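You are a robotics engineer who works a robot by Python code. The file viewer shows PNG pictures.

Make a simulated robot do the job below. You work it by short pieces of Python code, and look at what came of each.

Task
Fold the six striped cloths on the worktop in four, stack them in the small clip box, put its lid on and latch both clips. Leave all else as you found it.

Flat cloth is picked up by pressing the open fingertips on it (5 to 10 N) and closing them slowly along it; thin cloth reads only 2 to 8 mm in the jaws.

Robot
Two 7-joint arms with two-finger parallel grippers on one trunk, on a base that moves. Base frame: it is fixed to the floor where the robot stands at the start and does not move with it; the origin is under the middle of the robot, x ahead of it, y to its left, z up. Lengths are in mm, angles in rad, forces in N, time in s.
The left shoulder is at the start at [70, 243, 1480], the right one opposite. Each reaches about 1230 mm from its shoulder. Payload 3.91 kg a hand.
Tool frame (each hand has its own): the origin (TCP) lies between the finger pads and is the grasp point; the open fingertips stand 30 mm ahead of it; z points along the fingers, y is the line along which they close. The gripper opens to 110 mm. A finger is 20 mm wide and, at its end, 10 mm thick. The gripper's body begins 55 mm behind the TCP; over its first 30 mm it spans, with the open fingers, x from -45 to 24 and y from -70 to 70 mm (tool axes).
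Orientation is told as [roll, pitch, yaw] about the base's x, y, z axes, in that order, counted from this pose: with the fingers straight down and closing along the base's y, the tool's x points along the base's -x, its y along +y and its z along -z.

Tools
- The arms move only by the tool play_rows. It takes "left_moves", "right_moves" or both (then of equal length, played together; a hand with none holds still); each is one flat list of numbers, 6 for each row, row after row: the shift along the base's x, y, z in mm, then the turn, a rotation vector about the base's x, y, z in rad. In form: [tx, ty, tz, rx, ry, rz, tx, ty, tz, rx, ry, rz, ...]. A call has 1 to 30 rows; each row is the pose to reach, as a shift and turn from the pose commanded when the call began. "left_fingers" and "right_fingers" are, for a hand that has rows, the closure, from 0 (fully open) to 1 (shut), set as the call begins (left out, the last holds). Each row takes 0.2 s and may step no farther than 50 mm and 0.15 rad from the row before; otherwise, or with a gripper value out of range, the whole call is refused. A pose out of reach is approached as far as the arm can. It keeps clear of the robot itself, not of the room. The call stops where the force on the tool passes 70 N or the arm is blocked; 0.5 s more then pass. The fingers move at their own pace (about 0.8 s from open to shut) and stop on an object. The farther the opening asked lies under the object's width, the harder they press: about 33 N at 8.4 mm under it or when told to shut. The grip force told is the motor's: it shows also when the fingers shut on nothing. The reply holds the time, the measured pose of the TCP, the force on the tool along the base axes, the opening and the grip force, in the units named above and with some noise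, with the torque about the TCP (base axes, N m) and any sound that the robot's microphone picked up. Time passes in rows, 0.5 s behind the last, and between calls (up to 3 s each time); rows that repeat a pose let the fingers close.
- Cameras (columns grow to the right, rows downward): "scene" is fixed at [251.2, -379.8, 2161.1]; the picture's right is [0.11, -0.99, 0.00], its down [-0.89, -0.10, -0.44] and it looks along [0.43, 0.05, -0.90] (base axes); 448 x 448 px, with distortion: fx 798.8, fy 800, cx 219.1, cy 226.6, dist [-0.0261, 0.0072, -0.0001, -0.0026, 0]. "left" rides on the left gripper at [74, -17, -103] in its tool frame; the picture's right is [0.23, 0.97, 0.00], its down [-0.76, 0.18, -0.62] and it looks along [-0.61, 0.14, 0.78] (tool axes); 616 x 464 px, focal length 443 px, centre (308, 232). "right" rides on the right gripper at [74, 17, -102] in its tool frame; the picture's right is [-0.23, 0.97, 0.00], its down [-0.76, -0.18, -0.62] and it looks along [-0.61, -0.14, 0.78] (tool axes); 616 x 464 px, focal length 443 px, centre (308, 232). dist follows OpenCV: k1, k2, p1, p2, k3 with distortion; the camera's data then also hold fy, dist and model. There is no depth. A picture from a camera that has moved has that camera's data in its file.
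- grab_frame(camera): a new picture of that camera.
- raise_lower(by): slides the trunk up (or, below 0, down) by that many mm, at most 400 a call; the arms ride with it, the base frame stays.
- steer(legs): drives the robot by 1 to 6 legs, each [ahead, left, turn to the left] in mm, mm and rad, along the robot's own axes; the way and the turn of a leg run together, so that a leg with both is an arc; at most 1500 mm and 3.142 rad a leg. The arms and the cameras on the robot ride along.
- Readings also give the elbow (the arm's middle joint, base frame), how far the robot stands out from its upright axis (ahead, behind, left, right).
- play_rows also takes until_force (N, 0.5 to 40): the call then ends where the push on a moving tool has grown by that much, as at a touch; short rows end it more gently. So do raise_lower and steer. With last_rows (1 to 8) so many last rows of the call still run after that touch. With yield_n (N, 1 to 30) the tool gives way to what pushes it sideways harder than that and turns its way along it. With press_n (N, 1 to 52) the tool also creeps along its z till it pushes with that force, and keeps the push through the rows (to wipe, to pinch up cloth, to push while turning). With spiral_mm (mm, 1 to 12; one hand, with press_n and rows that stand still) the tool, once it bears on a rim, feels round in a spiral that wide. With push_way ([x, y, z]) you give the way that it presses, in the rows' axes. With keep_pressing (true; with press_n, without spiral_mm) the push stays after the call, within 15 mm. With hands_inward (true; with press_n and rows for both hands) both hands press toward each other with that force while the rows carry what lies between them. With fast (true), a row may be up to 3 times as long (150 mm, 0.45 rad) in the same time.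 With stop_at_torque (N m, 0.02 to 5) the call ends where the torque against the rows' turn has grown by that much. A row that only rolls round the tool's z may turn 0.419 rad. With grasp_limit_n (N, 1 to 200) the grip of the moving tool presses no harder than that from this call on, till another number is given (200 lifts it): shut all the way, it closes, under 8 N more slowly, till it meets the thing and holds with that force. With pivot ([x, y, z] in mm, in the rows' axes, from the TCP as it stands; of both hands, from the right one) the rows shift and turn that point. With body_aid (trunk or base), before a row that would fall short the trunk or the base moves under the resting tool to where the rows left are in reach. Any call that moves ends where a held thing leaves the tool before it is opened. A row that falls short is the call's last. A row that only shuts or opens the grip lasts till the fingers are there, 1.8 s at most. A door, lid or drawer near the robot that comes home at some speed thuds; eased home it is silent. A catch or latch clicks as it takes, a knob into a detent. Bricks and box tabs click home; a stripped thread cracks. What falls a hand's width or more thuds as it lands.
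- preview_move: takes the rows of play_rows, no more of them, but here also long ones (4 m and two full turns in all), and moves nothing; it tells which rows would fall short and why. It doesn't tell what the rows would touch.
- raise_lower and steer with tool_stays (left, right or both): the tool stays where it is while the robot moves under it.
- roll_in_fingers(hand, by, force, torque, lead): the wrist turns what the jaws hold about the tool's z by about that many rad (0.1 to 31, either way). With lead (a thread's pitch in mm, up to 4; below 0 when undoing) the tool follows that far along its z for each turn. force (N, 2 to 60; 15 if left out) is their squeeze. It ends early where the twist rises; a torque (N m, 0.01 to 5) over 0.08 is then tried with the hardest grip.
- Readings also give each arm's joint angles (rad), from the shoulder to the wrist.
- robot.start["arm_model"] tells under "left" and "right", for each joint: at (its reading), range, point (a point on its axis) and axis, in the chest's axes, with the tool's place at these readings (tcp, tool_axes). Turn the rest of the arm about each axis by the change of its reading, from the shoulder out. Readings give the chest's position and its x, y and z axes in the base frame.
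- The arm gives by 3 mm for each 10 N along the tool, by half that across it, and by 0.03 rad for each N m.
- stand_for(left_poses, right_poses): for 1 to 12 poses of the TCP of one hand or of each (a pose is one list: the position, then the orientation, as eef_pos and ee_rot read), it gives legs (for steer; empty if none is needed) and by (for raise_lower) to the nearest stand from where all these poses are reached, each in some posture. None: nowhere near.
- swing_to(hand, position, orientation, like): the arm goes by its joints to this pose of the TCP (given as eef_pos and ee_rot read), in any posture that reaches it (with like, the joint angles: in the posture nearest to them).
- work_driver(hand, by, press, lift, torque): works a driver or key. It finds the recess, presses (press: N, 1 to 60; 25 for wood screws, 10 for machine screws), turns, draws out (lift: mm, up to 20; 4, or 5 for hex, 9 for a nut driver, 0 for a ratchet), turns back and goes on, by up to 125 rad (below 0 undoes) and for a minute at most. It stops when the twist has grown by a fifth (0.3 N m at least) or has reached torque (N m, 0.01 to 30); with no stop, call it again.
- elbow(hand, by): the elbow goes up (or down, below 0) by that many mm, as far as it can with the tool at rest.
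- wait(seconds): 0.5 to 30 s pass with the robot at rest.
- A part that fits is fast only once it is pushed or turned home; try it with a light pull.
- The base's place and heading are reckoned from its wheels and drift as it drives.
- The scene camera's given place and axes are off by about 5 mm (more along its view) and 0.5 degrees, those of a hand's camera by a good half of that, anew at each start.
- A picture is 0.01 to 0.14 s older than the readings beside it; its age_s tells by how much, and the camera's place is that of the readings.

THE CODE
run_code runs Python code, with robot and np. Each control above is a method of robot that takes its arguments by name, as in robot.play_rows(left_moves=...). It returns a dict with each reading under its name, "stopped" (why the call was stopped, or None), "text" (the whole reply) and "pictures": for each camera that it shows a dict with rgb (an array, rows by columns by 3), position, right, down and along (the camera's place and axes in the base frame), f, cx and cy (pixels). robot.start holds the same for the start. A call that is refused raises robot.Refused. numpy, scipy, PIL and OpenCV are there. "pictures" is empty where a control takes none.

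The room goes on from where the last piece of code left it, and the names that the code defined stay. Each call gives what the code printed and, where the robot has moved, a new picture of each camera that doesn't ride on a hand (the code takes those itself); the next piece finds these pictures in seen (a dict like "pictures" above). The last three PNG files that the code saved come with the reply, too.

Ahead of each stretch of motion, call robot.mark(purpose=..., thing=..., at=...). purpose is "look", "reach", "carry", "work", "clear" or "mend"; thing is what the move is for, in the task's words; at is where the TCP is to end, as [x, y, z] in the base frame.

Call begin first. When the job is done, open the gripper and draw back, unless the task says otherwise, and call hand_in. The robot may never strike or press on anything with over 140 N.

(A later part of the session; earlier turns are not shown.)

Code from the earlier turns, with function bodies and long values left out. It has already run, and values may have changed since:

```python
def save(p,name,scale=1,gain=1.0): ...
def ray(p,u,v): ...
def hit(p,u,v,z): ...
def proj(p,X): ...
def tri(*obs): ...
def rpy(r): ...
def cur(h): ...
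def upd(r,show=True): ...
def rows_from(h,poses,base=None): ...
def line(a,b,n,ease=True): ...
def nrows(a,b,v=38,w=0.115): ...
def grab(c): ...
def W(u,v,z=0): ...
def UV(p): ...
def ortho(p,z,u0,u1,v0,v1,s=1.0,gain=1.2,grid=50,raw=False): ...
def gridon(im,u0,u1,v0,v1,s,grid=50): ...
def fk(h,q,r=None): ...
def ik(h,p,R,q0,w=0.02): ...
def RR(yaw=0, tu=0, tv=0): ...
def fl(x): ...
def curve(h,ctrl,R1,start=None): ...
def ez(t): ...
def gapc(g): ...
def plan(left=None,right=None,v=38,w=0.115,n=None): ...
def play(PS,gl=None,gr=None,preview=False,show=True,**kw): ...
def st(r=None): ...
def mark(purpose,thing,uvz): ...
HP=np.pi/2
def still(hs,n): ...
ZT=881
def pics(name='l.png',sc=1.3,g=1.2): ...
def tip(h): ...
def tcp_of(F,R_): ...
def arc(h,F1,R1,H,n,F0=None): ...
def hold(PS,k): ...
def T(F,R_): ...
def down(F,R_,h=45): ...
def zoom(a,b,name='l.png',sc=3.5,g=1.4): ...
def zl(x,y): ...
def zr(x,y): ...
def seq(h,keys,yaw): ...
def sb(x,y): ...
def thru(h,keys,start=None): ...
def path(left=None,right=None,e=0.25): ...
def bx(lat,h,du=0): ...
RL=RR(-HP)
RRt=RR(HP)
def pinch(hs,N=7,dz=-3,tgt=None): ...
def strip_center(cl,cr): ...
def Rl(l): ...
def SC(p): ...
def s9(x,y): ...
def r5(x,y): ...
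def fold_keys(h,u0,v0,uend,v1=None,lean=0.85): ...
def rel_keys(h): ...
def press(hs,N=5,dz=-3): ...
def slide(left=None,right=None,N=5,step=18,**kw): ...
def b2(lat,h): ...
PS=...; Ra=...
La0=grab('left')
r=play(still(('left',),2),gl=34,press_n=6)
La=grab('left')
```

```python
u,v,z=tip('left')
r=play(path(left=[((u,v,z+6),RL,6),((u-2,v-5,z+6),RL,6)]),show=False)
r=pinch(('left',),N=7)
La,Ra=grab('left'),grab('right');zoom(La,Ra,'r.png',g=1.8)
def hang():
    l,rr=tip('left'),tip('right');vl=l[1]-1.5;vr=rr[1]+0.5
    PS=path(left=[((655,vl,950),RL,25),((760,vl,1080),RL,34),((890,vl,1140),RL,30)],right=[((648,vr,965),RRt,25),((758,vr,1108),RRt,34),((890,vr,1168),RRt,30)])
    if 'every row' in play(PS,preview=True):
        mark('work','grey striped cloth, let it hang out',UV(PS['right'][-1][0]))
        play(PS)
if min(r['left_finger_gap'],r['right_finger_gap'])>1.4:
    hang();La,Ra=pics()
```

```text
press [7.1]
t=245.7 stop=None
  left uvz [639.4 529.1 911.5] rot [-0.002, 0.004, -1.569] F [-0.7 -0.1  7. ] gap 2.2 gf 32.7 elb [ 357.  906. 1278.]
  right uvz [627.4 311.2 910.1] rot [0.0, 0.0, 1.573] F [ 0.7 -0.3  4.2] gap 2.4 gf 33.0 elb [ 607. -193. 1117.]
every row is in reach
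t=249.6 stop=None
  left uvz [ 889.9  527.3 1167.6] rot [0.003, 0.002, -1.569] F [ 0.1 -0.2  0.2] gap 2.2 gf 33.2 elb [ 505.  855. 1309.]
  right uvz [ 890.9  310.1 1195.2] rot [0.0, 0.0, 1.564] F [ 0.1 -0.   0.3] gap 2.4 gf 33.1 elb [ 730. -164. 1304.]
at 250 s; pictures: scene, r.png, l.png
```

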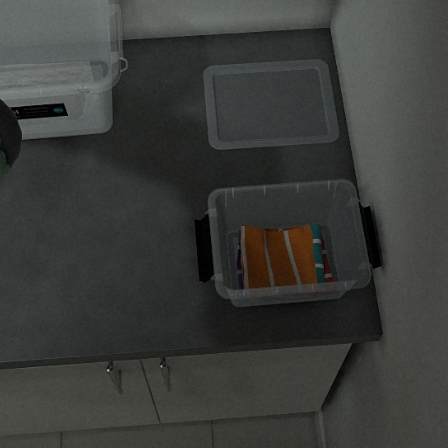

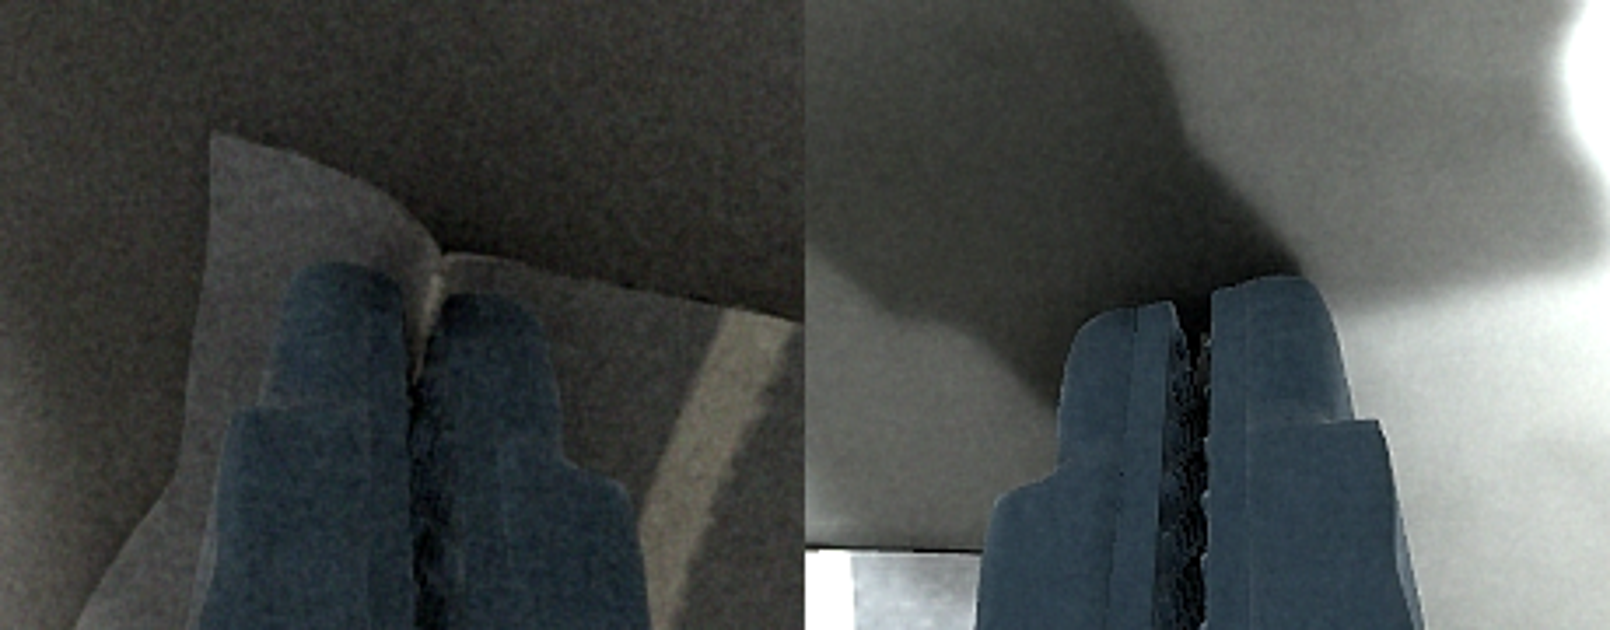

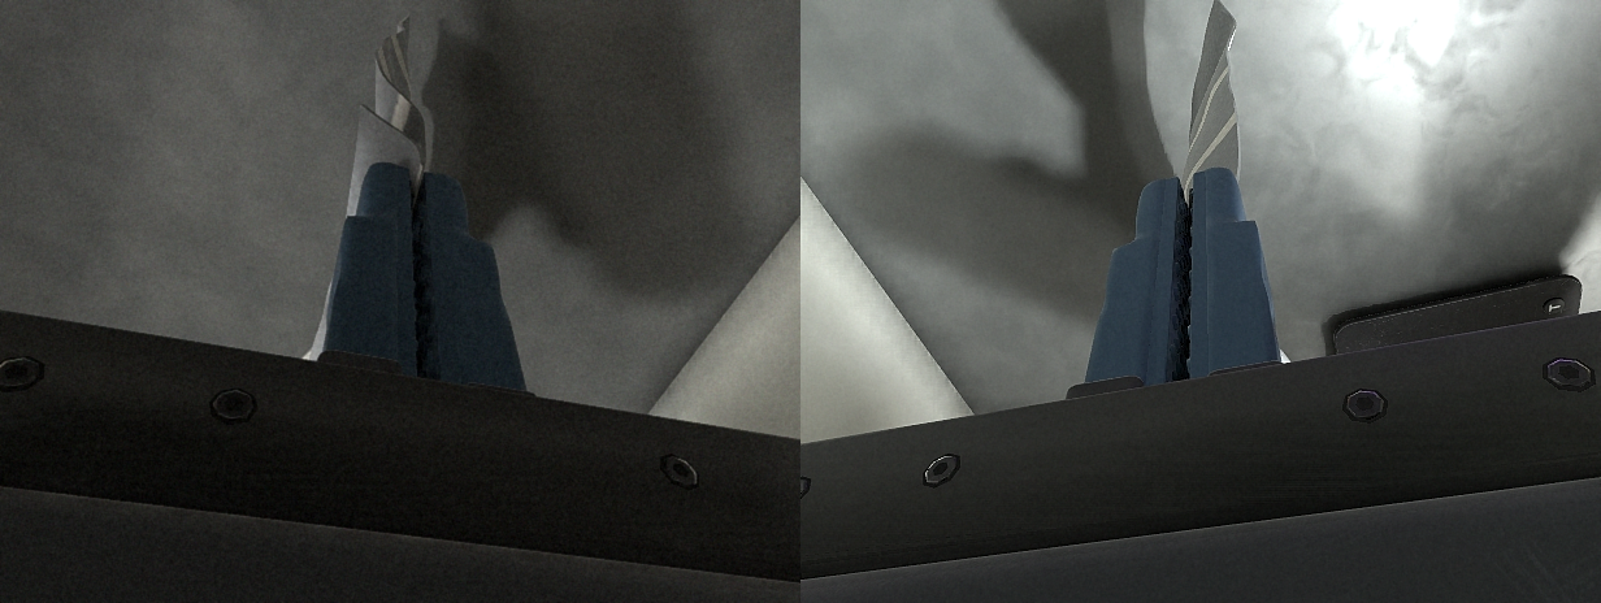

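```python
save(np.hstack([La['rgb'][0:160,240:380],Ra['rgb'][0:160,236:376]]),'b.png',5,1.4)
vl,vr=tip('left')[1],tip('right')[1]
KL=[(885,206),(822,192),(760,154),(710,88),(682,35),(668,6)];KR=[(878,243),(802,225),(732,180),(675,103),(645,40),(630,5)]
PS=path(left=[((u,vl,880+h),RL,25) for u,h in KL],right=[((u,vr,880+h),RRt,28) for u,h in KR])
mark('work','grey striped cloth, lay it flat',UV(PS['right'][-1][0]))
r=play(PS,show=False)
r=press(('left',),N=6,dz=-2)
r=play(still(('left',),2),gl=33,press_n=6,show=False)
La,Ra=pics()
```

```text
t=254.8 stop=None
  left uvz [666.9 527.7 911.5] rot [0.002, 0.0, -1.569] F [0.1 0.5 6.2] gap 2.2 gf 33.2 elb [ 368.  899. 1267.]
  right uvz [628.8 310.5 916.1] rot [0.0, -0.007, 1.573] F [0.  0.1 0.4] gap 2.4 gf 33.1 elb [ 622. -195. 1134.]
at 256 s; pictures: scene, b.png, l.png
```

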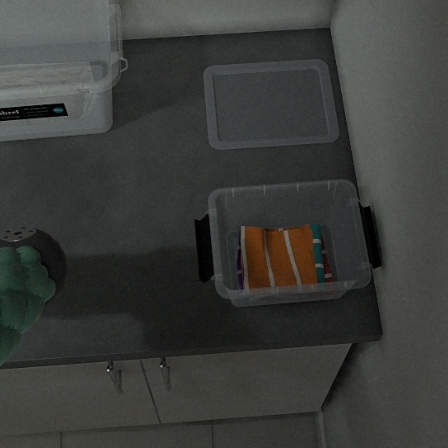

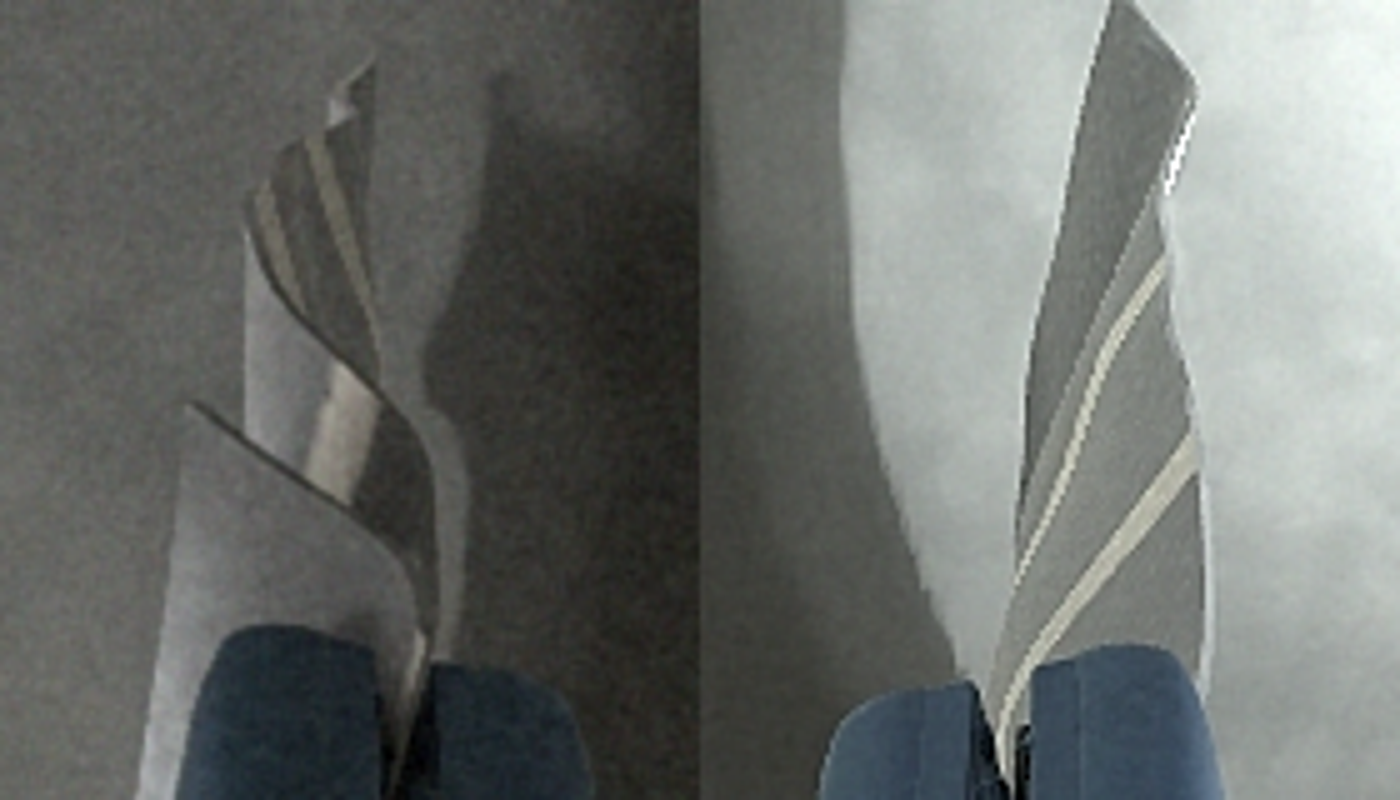

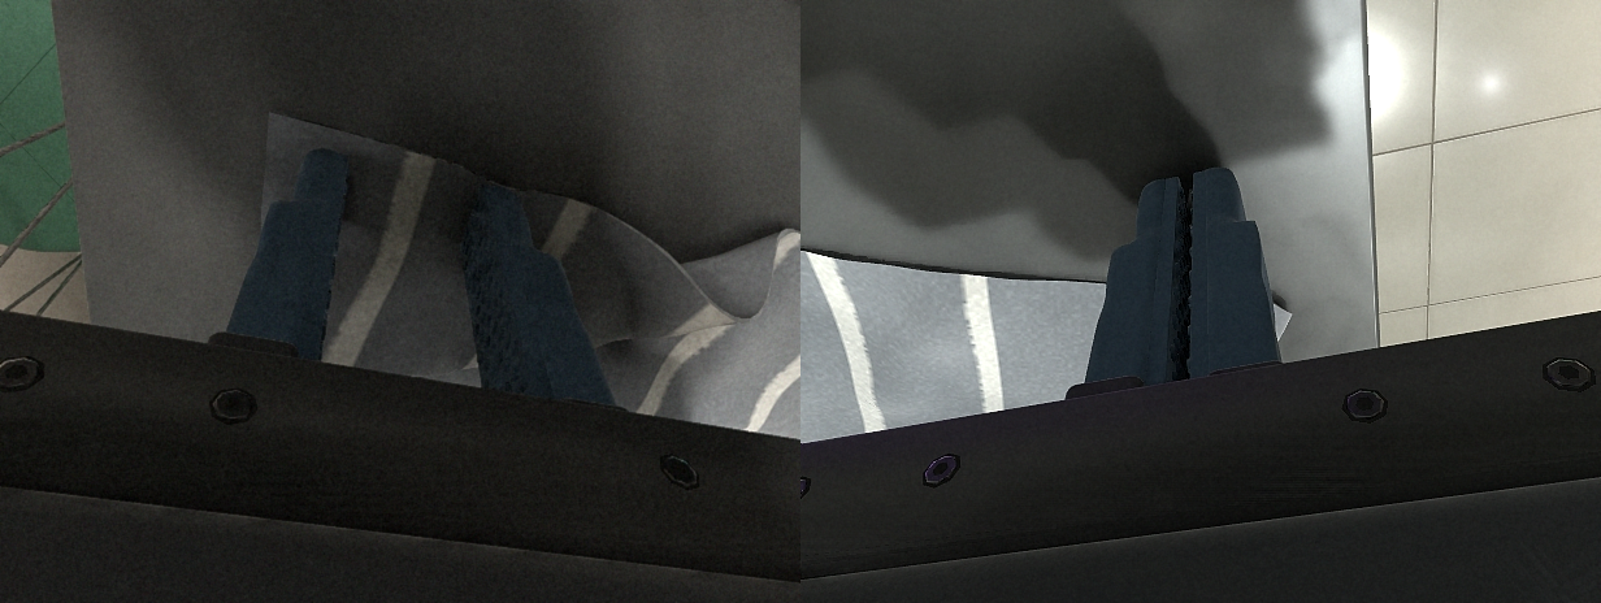

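```python
mark('work','grey striped cloth, lay it flat',(616,310,912))
r=slide(left=[(638,530)],right=[(616,310)],step=10)
PS=hold(plan(left=([(638,530,1000),(745,590,1110)],RL),right=([(616,310,1000),(745,270,1110)],RRt)),1)
mark('reach','grey striped cloth, ends of the middle line',(745,270,1110))
r=play(still(('right',),1),gr=14,show=False)
r=play(PS)
La,Ra=pics()
save(np.hstack([ortho(La,ZT,580,920,260,600,2.3,1.4),ortho(Ra,ZT,580,920,260,600,2.3,1.0)]),'a.png')
```

```text
t=256.9 stop=None
  left uvz [638.7 529.6 911.6] rot [0.002, -0.002, -1.569] F [ 0.8 -0.5  4.4] gap 33.0 gf 0.1 elb [ 354.  906. 1277.]
  right uvz [615.7 310.2 911.2] rot [0.0, -0.007, 1.573] F [ 0.2 -0.1  0.3] gap 2.4 gf 33.5 elb [ 618. -195. 1129.]
t=259.7 stop=None
  left uvz [ 744.   590.5 1108.3] rot [0.0, -0.002, -1.569] F [-0.1  0.   0.1] gap 33.2 gf 0.2 elb [ 371.  928. 1354.]
  right uvz [ 745.3  269.6 1110.5] rot [0.002, 0.0, 1.573] F [-0.3  0.2  0.2] gap 14.4 gf 0.1 elb [ 683. -227. 1238.]
at 260 s; pictures: scene, l.png, a.png
```

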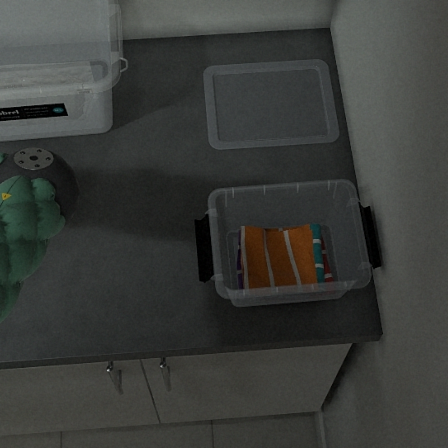

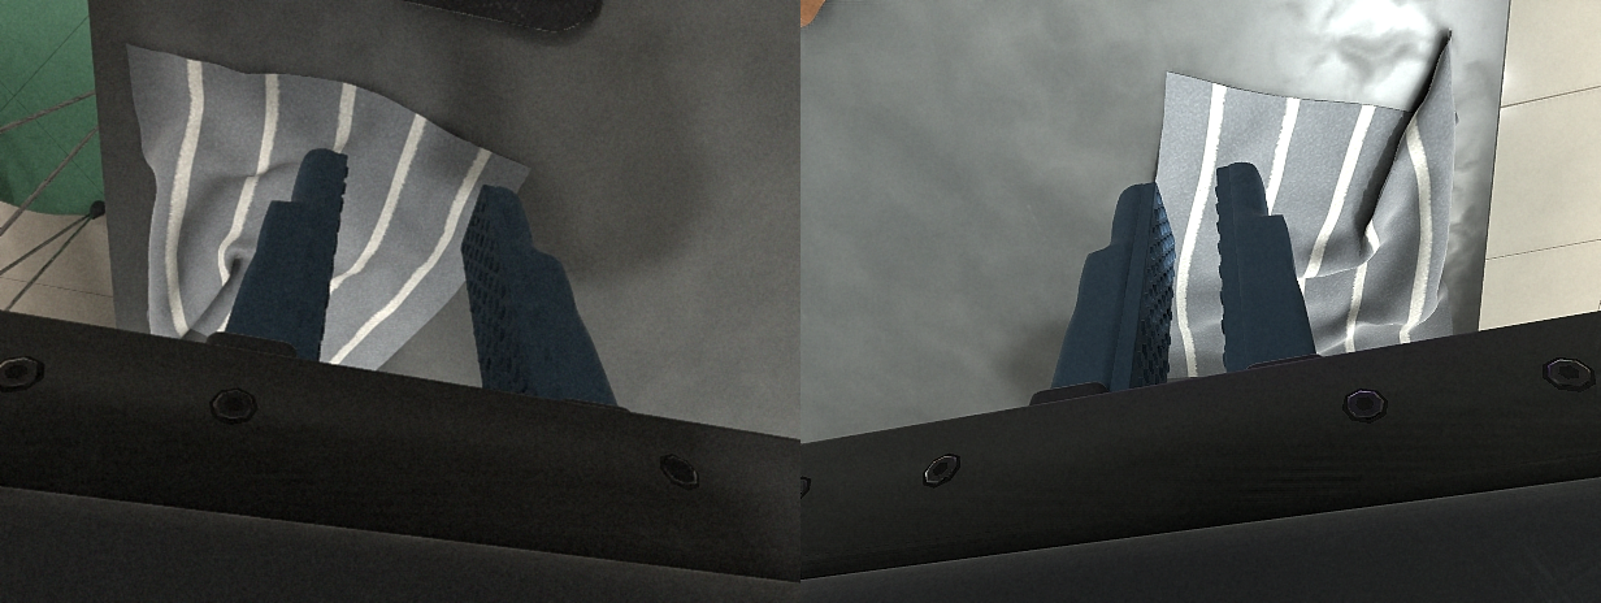

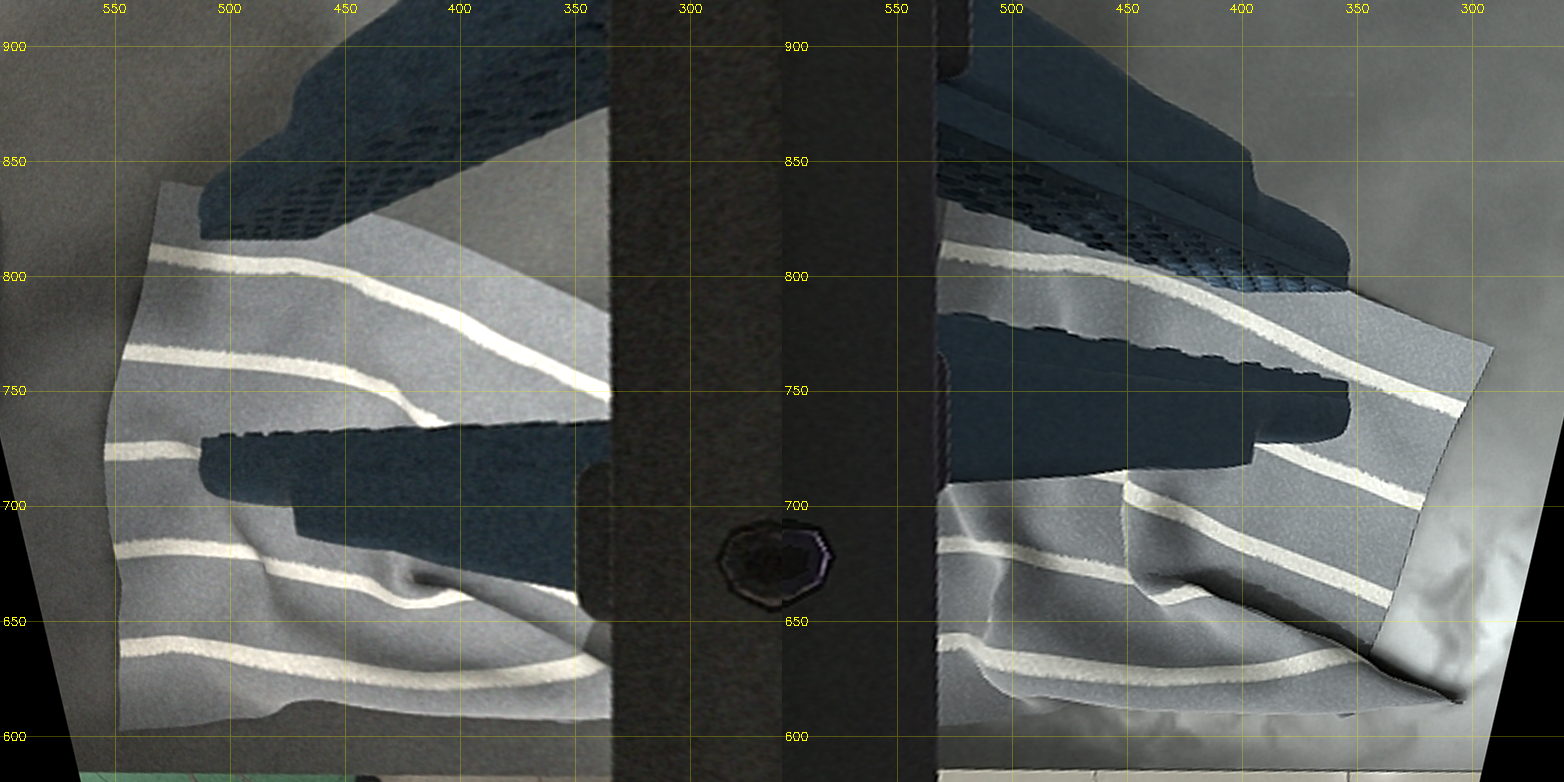

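```python
RA=RR(HP,tu=-0.2);RF=RR(-HP-0.35,tu=0.2)
PS=plan(left=([(800,450,1100),T((763,300,975),RF),T((763,300,890),RF)],RF),right=down((621,305,890),RA,80))
if 'every row' in play(PS,preview=True):
    mark('mend','grey striped cloth, pleat along its right edge',UV(PS['left'][-1][0]))
    r=play(PS,gl=0,gr=0,show=False)
    r=press(('left','right'))
    La,Ra=pics(g=1.3)
```

```text
every row is in reach
t=263.0 stop=None
  left uvz [768.4 300.  912.3] rot [-0.188, -0.066, -1.923] F [0.7 0.2 5.3] gap 0.0 gf 0.7 elb [ 540.  724. 1158.]
  right uvz [615.5 305.7 913.1] rot [-0.204, 0.003, 1.569] F [ 0.  -0.9  5.1] gap 0.0 gf 1.7 elb [ 622. -192. 1133.]
at 263 s; pictures: scene, l.png
```

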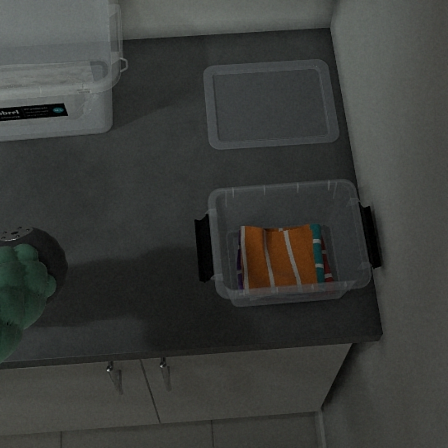

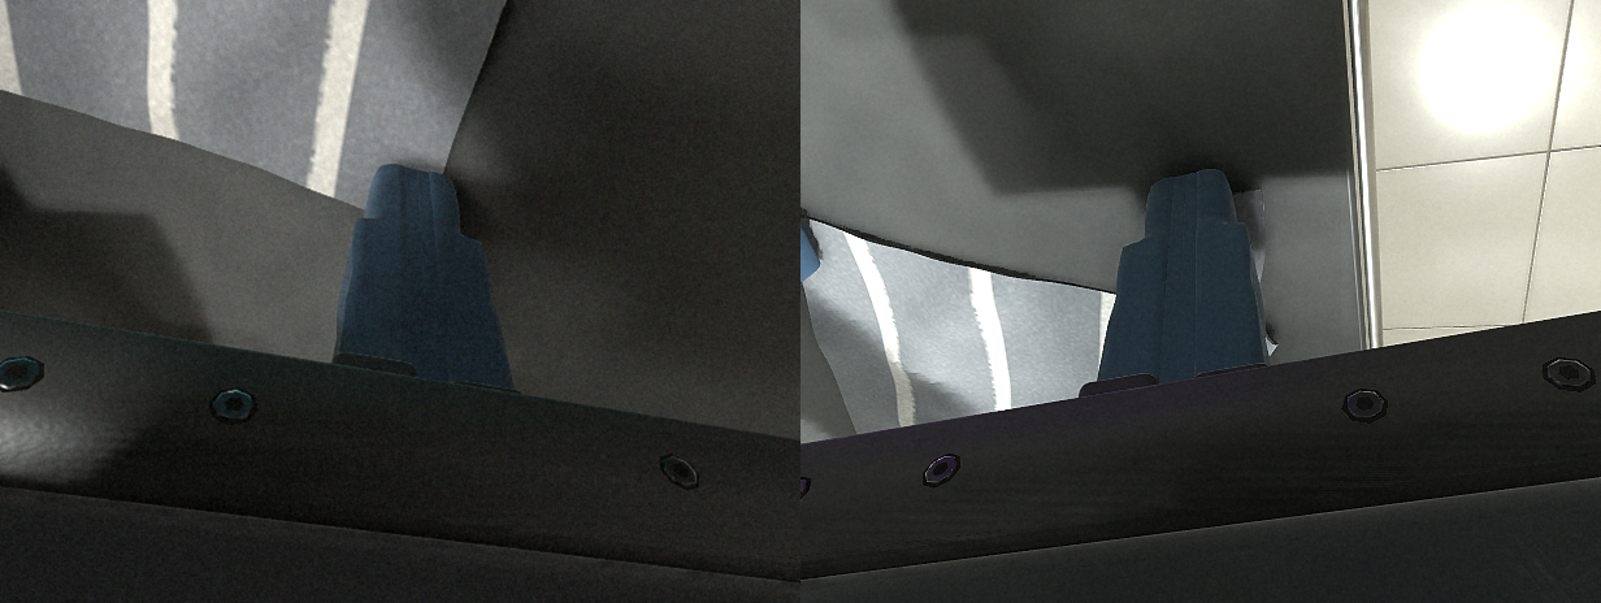

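```python
r=slide(left=[(810,297,RR(-HP-0.17,tu=0.15)),(852,292,RR(-HP,tu=0.1))],step=12)
La,Ra=pics(g=1.3)
```

```text
t=265.1 stop=None
  left uvz [853.8 291.2 911.6] rot [-0.11, -0.007, -1.573] F [-3.8 -0.   7.5] gap 0.0 gf 0.8 elb [ 564.  688. 1150.]
  right uvz [616.5 305.7 912.8] rot [-0.204, 0.003, 1.569] F [ 1.8 -0.6  3.7] gap 0.0 gf 2.1 elb [ 622. -192. 1133.]
at 265 s; pictures: scene, l.png
```

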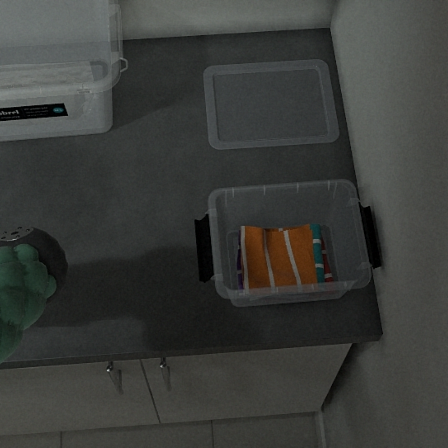

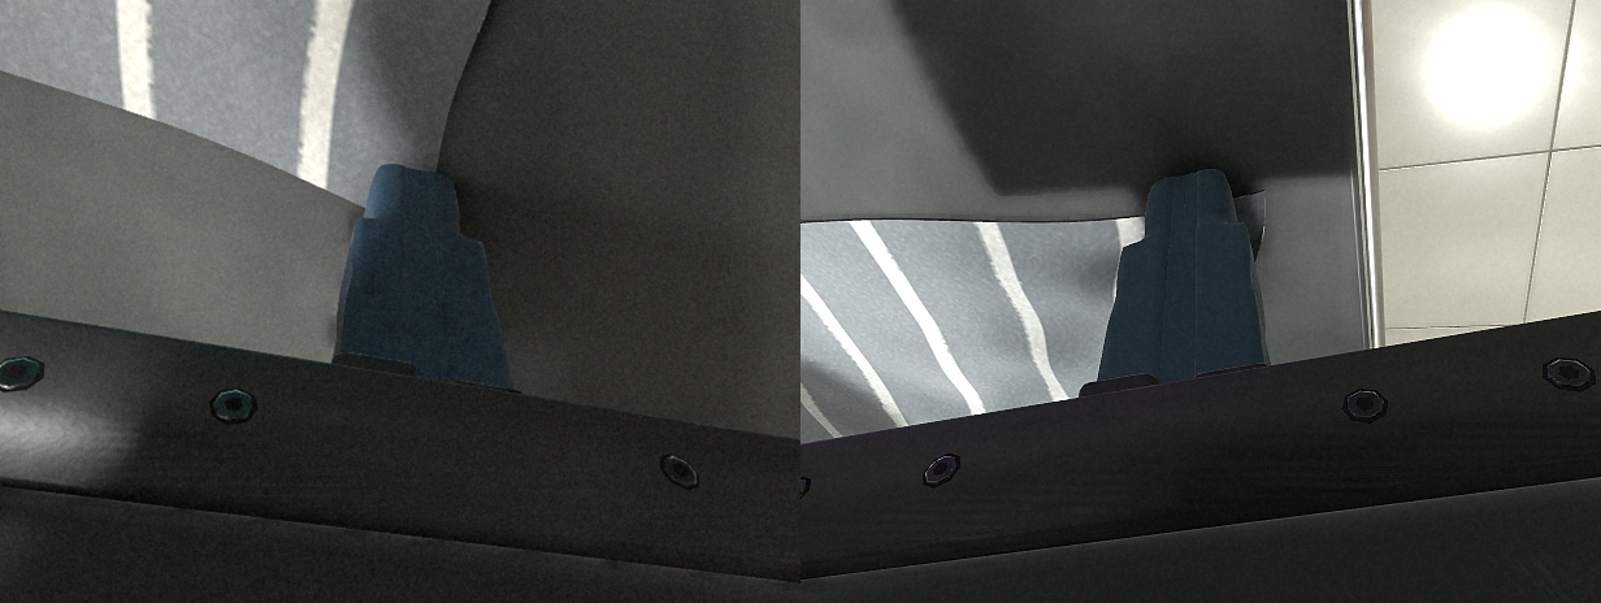

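```python
PS=plan(left=([(853,291,1010),(800,450,1110),(745,585,1105)],RL),right=([(616,306,1010),(640,270,1090),(735,270,1105)],RRt))
mark('reach','grey striped cloth, ends of the middle line',(735,270,1105))
r=play(PS)
La,Ra=pics()
save(np.hstack([ortho(La,ZT,580,920,260,600,2.3,1.4),ortho(Ra,ZT,580,920,260,600,2.3,1.0)]),'a.png')
```

```text
t=267.9 stop=None
  left uvz [ 746.4  585.7 1102.7] rot [0.005, 0.002, -1.567] F [-0.2 -0.1  0.2] gap 0.0 gf 1.0 elb [ 374.  925. 1343.]
  right uvz [ 735.   269.5 1103.1] rot [-0.002, 0.0, 1.571] F [-0.2  0.1  0.2] gap 0.0 gf 1.8 elb [ 679. -229. 1229.]
at 268 s; pictures: scene, l.png, a.png
```

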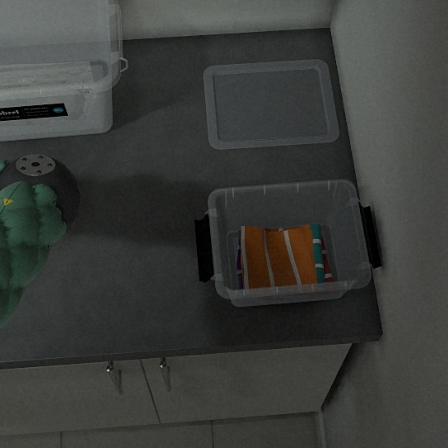

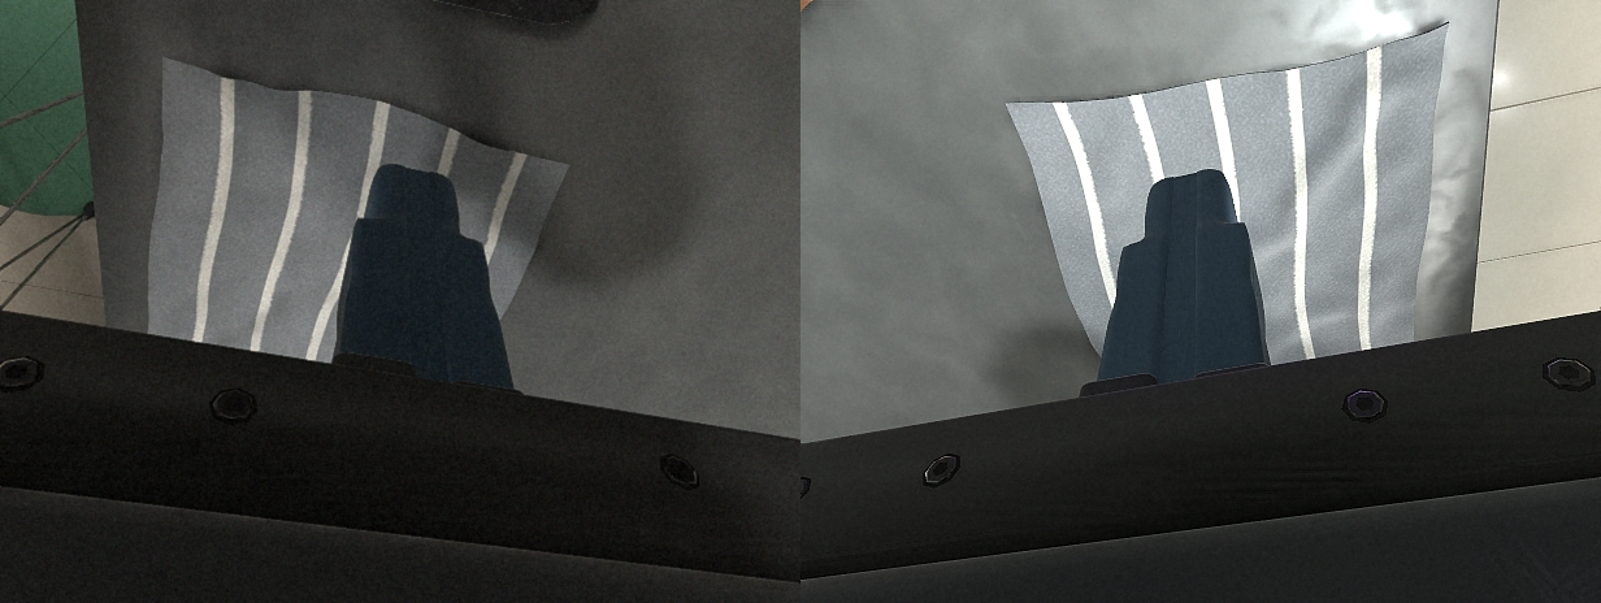

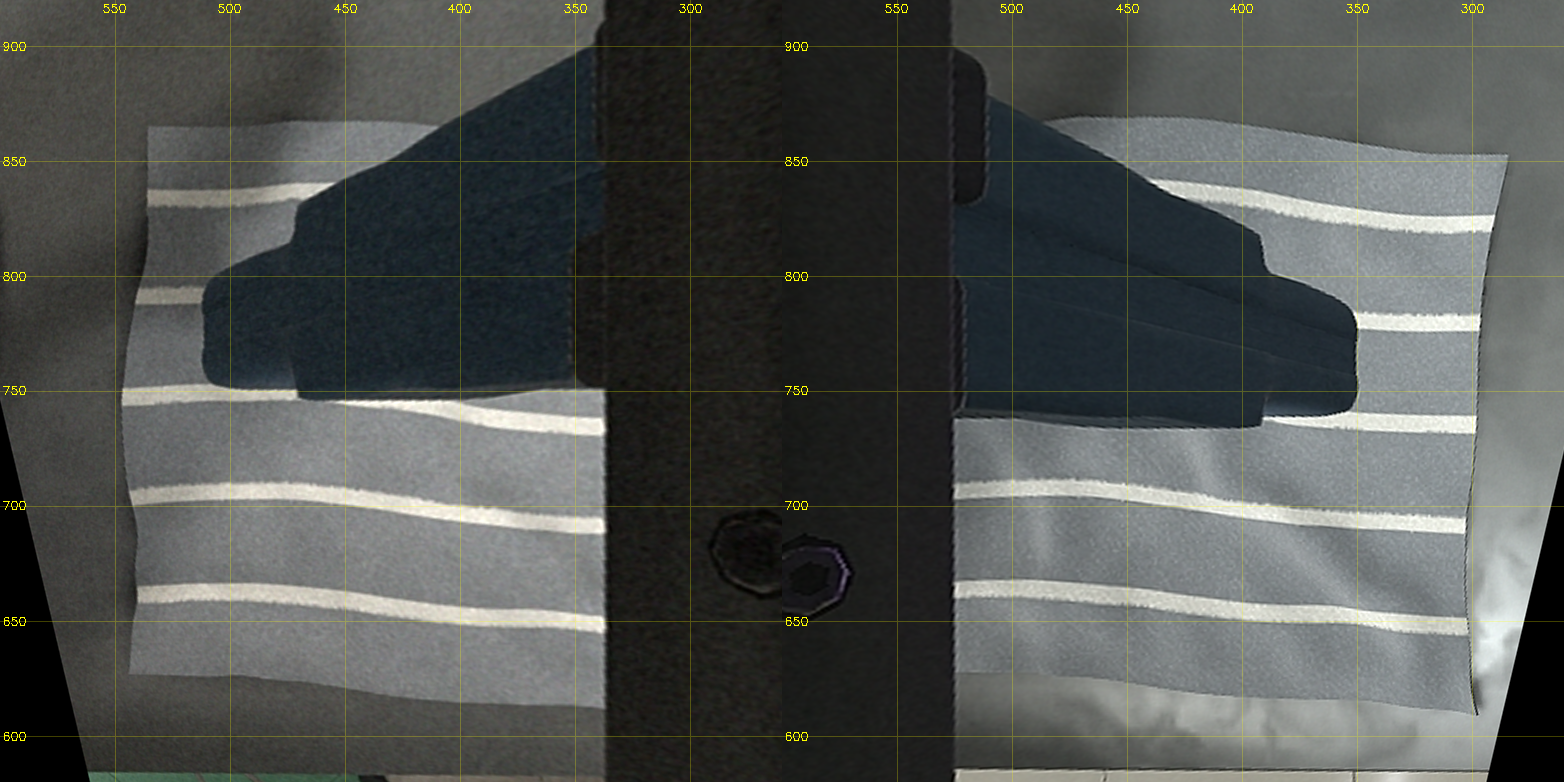

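```python
PS=plan(left=down((745,525,889),RL,60),right=down((732.5,321,889),RRt,60),n=7)
mark('reach','grey striped cloth, ends of the middle line',UV(PS['right'][-1][0]))
r=play(PS,gl=34,gr=34,show=False)
mark('work','grey striped cloth, pinch the middle line',(732.5,321,911))
r=pinch(('left','right'))
if min(r['left_finger_gap'],r['right_finger_gap'])>1.7:
    l,rr=tip('left'),tip('right')
    PS=path(left=fold_keys('left',l[0],l[1],660,l[1]),right=fold_keys('right',rr[0],rr[1],650,rr[1]));print(len(PS['left']))
    if 'every row' in play(PS,preview=True):
        mark('work','grey striped cloth, first fold',UV(PS['right'][-1][0]))
        r=play(PS)
La,Ra=pics()
```

```text
press [8.6, 8.7]
t=272.7 stop=None
  left uvz [744.8 525.  911.4] rot [-0.0, 0.002, -1.571] F [-0.6 -0.4  7. ] gap 2.2 gf 33.1 elb [ 403.  872. 1236.]
  right uvz [732.1 321.3 911.7] rot [0.004, -0.003, 1.573] F [-0.3  0.9  6.6] gap 2.0 gf 33.1 elb [ 644. -174. 1152.]
17
every row is in reach
t=276.7 stop=None
  left uvz [634.  524.7 916.6] rot [0.857, -0.002, -1.571] F [0.2 0.2 0. ] gap 2.2 gf 32.9 elb [ 269.  915. 1265.]
  right uvz [624.1 321.2 916.2] rot [-0.85, 0.002, 1.567] F [ 0.5 -1.4  0.4] gap 2.0 gf 32.8 elb [ 636. -147. 1136.]
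at 277 s; pictures: scene, l.png
```

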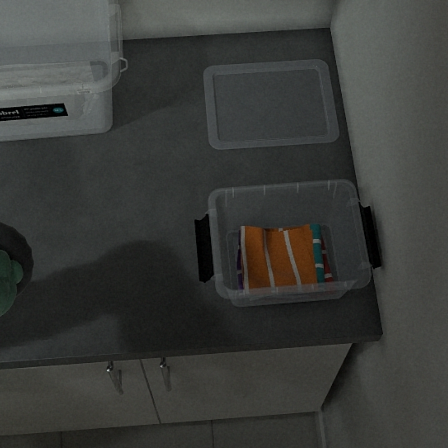

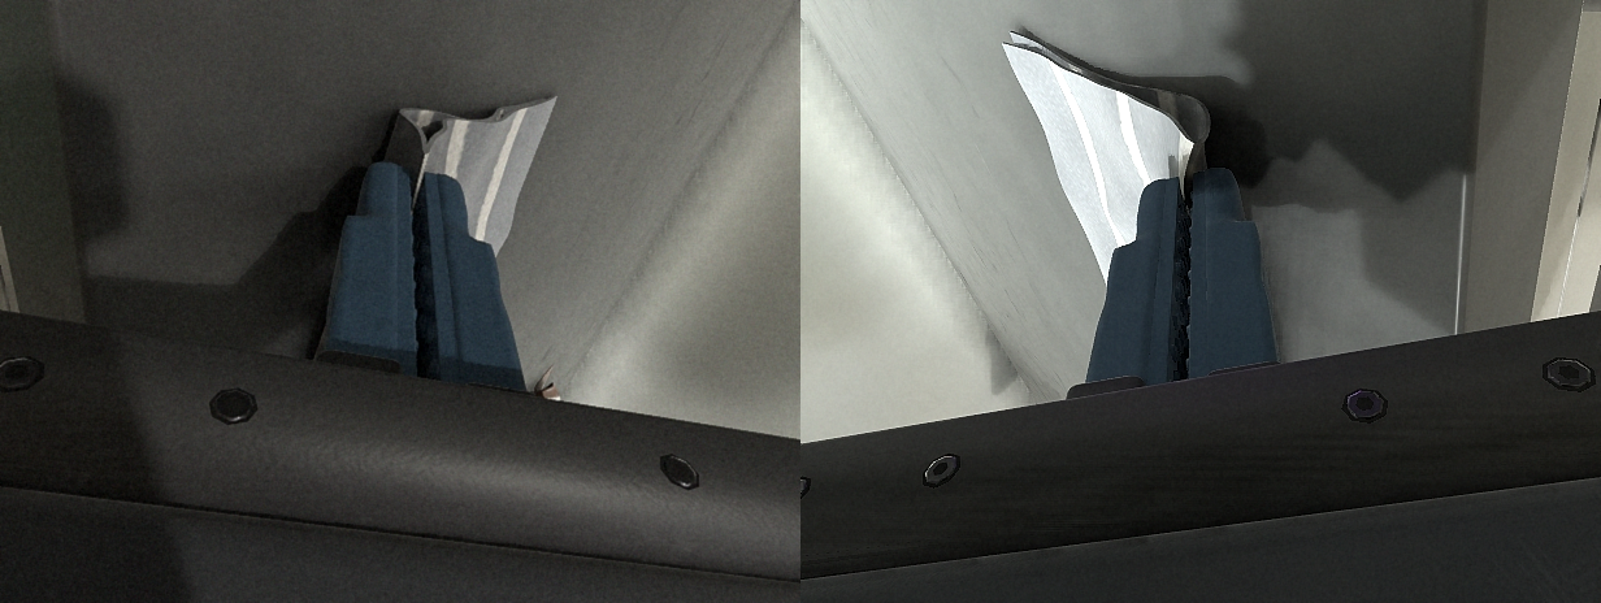

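```python
cl=UV(hit(La,557/1.3,97/1.3,883));cr=UV(hit(Ra,1006/1.3-616,38/1.3,883));print(cl,cr)
c,yw=strip_center(cl,cr);print(c,yw)
l,rr=tip('left'),tip('right')
PS=hold(path(left=rel_keys('left')+[((l[0]-20,l[1]+40,985),RR(-HP,tu=-.2),30),((800,580,1080),RR(-HP),34),((945,480,1100),RR(-HP),30)],
        right=rel_keys('right')+[((rr[0]-30,rr[1]+5,970),RR(HP-0.45,tu=-.2),30),((c[0]-30,c[1]-25,990),RR(yw+0.45),30),((c[0]-15,c[1],965),RR(yw),25)]),2)
print(len(PS['left']))
if 'every row' in play(PS,preview=True):
    mark('reach','grey striped cloth, middle of the strip',UV(PS['right'][-1][0]))
    r=play(PS,gl=16,gr=16)
    La,Ra=pics()
    save(ortho(Ra,883,560,860,240,600,2.5,1.0),'a.png')
```

```text
[761.9 538.7 883. ] [765.1 287.4 883. ]
[703.5 412.3] 0.012579422142882034
22
every row is in reach
t=282.0 stop=None
  left uvz [ 944.8  480.5 1130. ] rot [-0.005, 0.002, -1.573] F [-0.1  0.2  0.1] gap 16.2 gf 0.1 elb [ 555.  797. 1266.]
  right uvz [688.7 413.  995.2] rot [-0.009, 0.002, 0.012] F [-0.  -0.2  0.3] gap 16.0 gf 0.1 elb [ 614.  -78. 1102.]
at 282 s; pictures: scene, l.png, a.png
```

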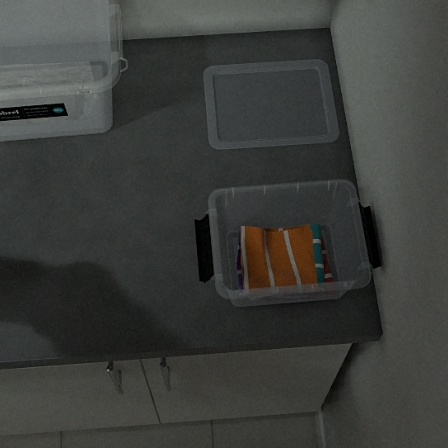

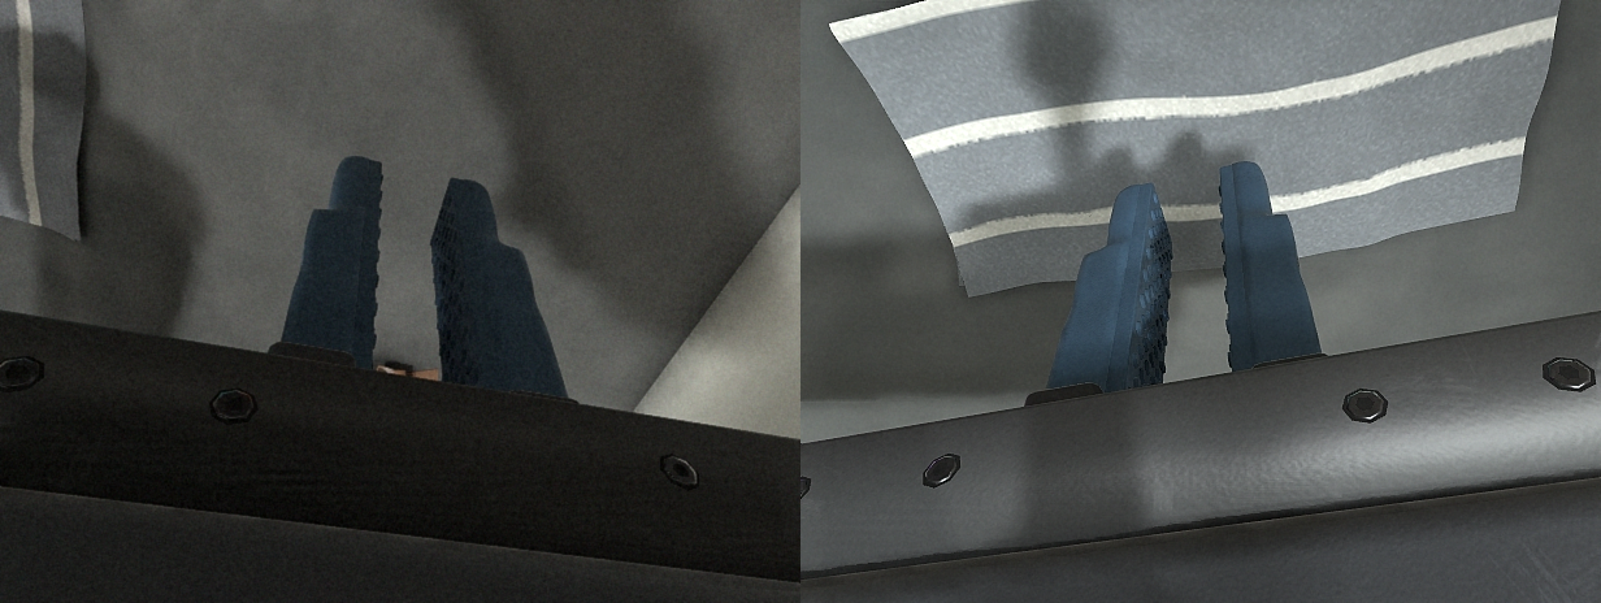

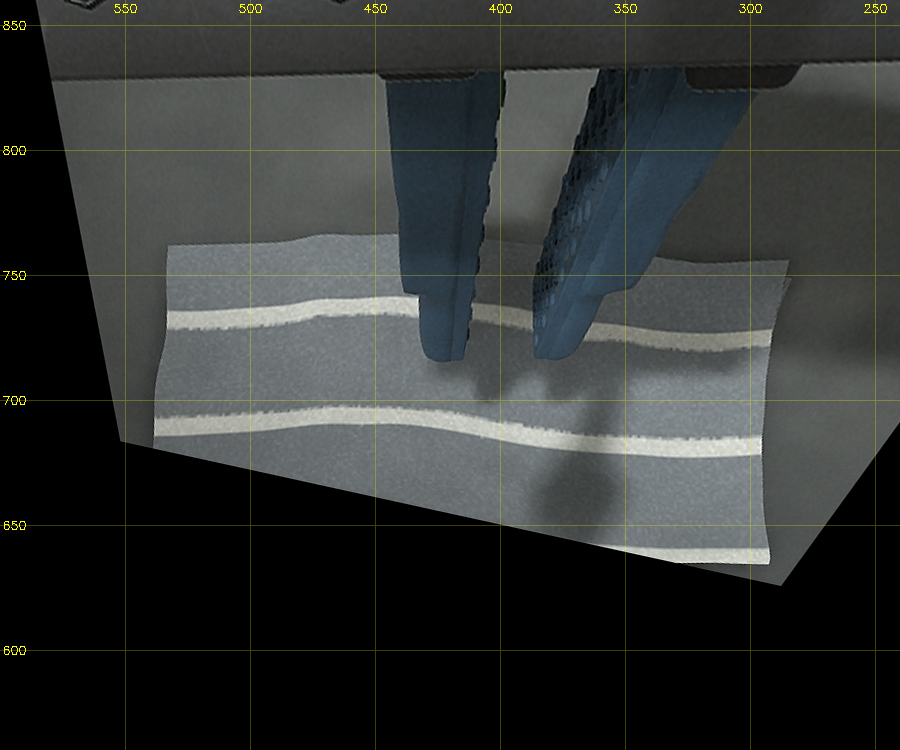

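```python
Rg=RR(-0.04)
mark('work','grey striped cloth, pinch the middle of the strip',(702,416.5,912))
r=play(plan(right=([T((702,416.5,890),Rg)],Rg),n=3),gr=48,show=False)
r=pinch(('right',),N=9)
Ra=grab('right');save(Ra,'r.png',1.5,1.0)
if r['right_finger_gap']>2.7:
    PS=plan(right=([(702,416,1110),(702,410,1175),(698,200,1175),(705,-330,1170)],RR(0)),v=38)
    mark('work','grey striped cloth, second fold by lifting its middle',UV(PS['right'][-1][0]))
    r=play(PS)
    Ra=grab('right');save(Ra,'r2.png',1.5,1.0)
    save(grab('scene')['rgb'][160:330,40:240],'s.png',5,1.8)
```

```text
press [10.6]
t=286.1 stop=None
  left uvz [ 945.1  480.4 1130. ] rot [-0.005, 0.002, -1.573] F [-0.2  0.1  0.2] gap 16.2 gf 0.1 elb [ 556.  796. 1266.]
  right uvz [702.2 416.4 912.1] rot [0.002, -0.002, -0.044] F [-1.2 -0.9  9.7] gap 7.6 gf 25.7 elb [ 592.  -77. 1082.]
t=292.2 stop=None
  left uvz [ 945.1  478.1 1130.7] rot [-0.005, 0.005, -1.573] F [ 0.1 -0.   0.2] gap 16.2 gf 0.0 elb [ 554.  797. 1266.]
  right uvz [ 704.2 -330.6 1167. ] rot [0.002, -0.003, -0.003] F [-0.2  0.   0. ] gap 7.0 gf 23.0 elb [ 286. -603. 1459.]
at 293 s; pictures: scene, r.png, r2.png, s.png
```

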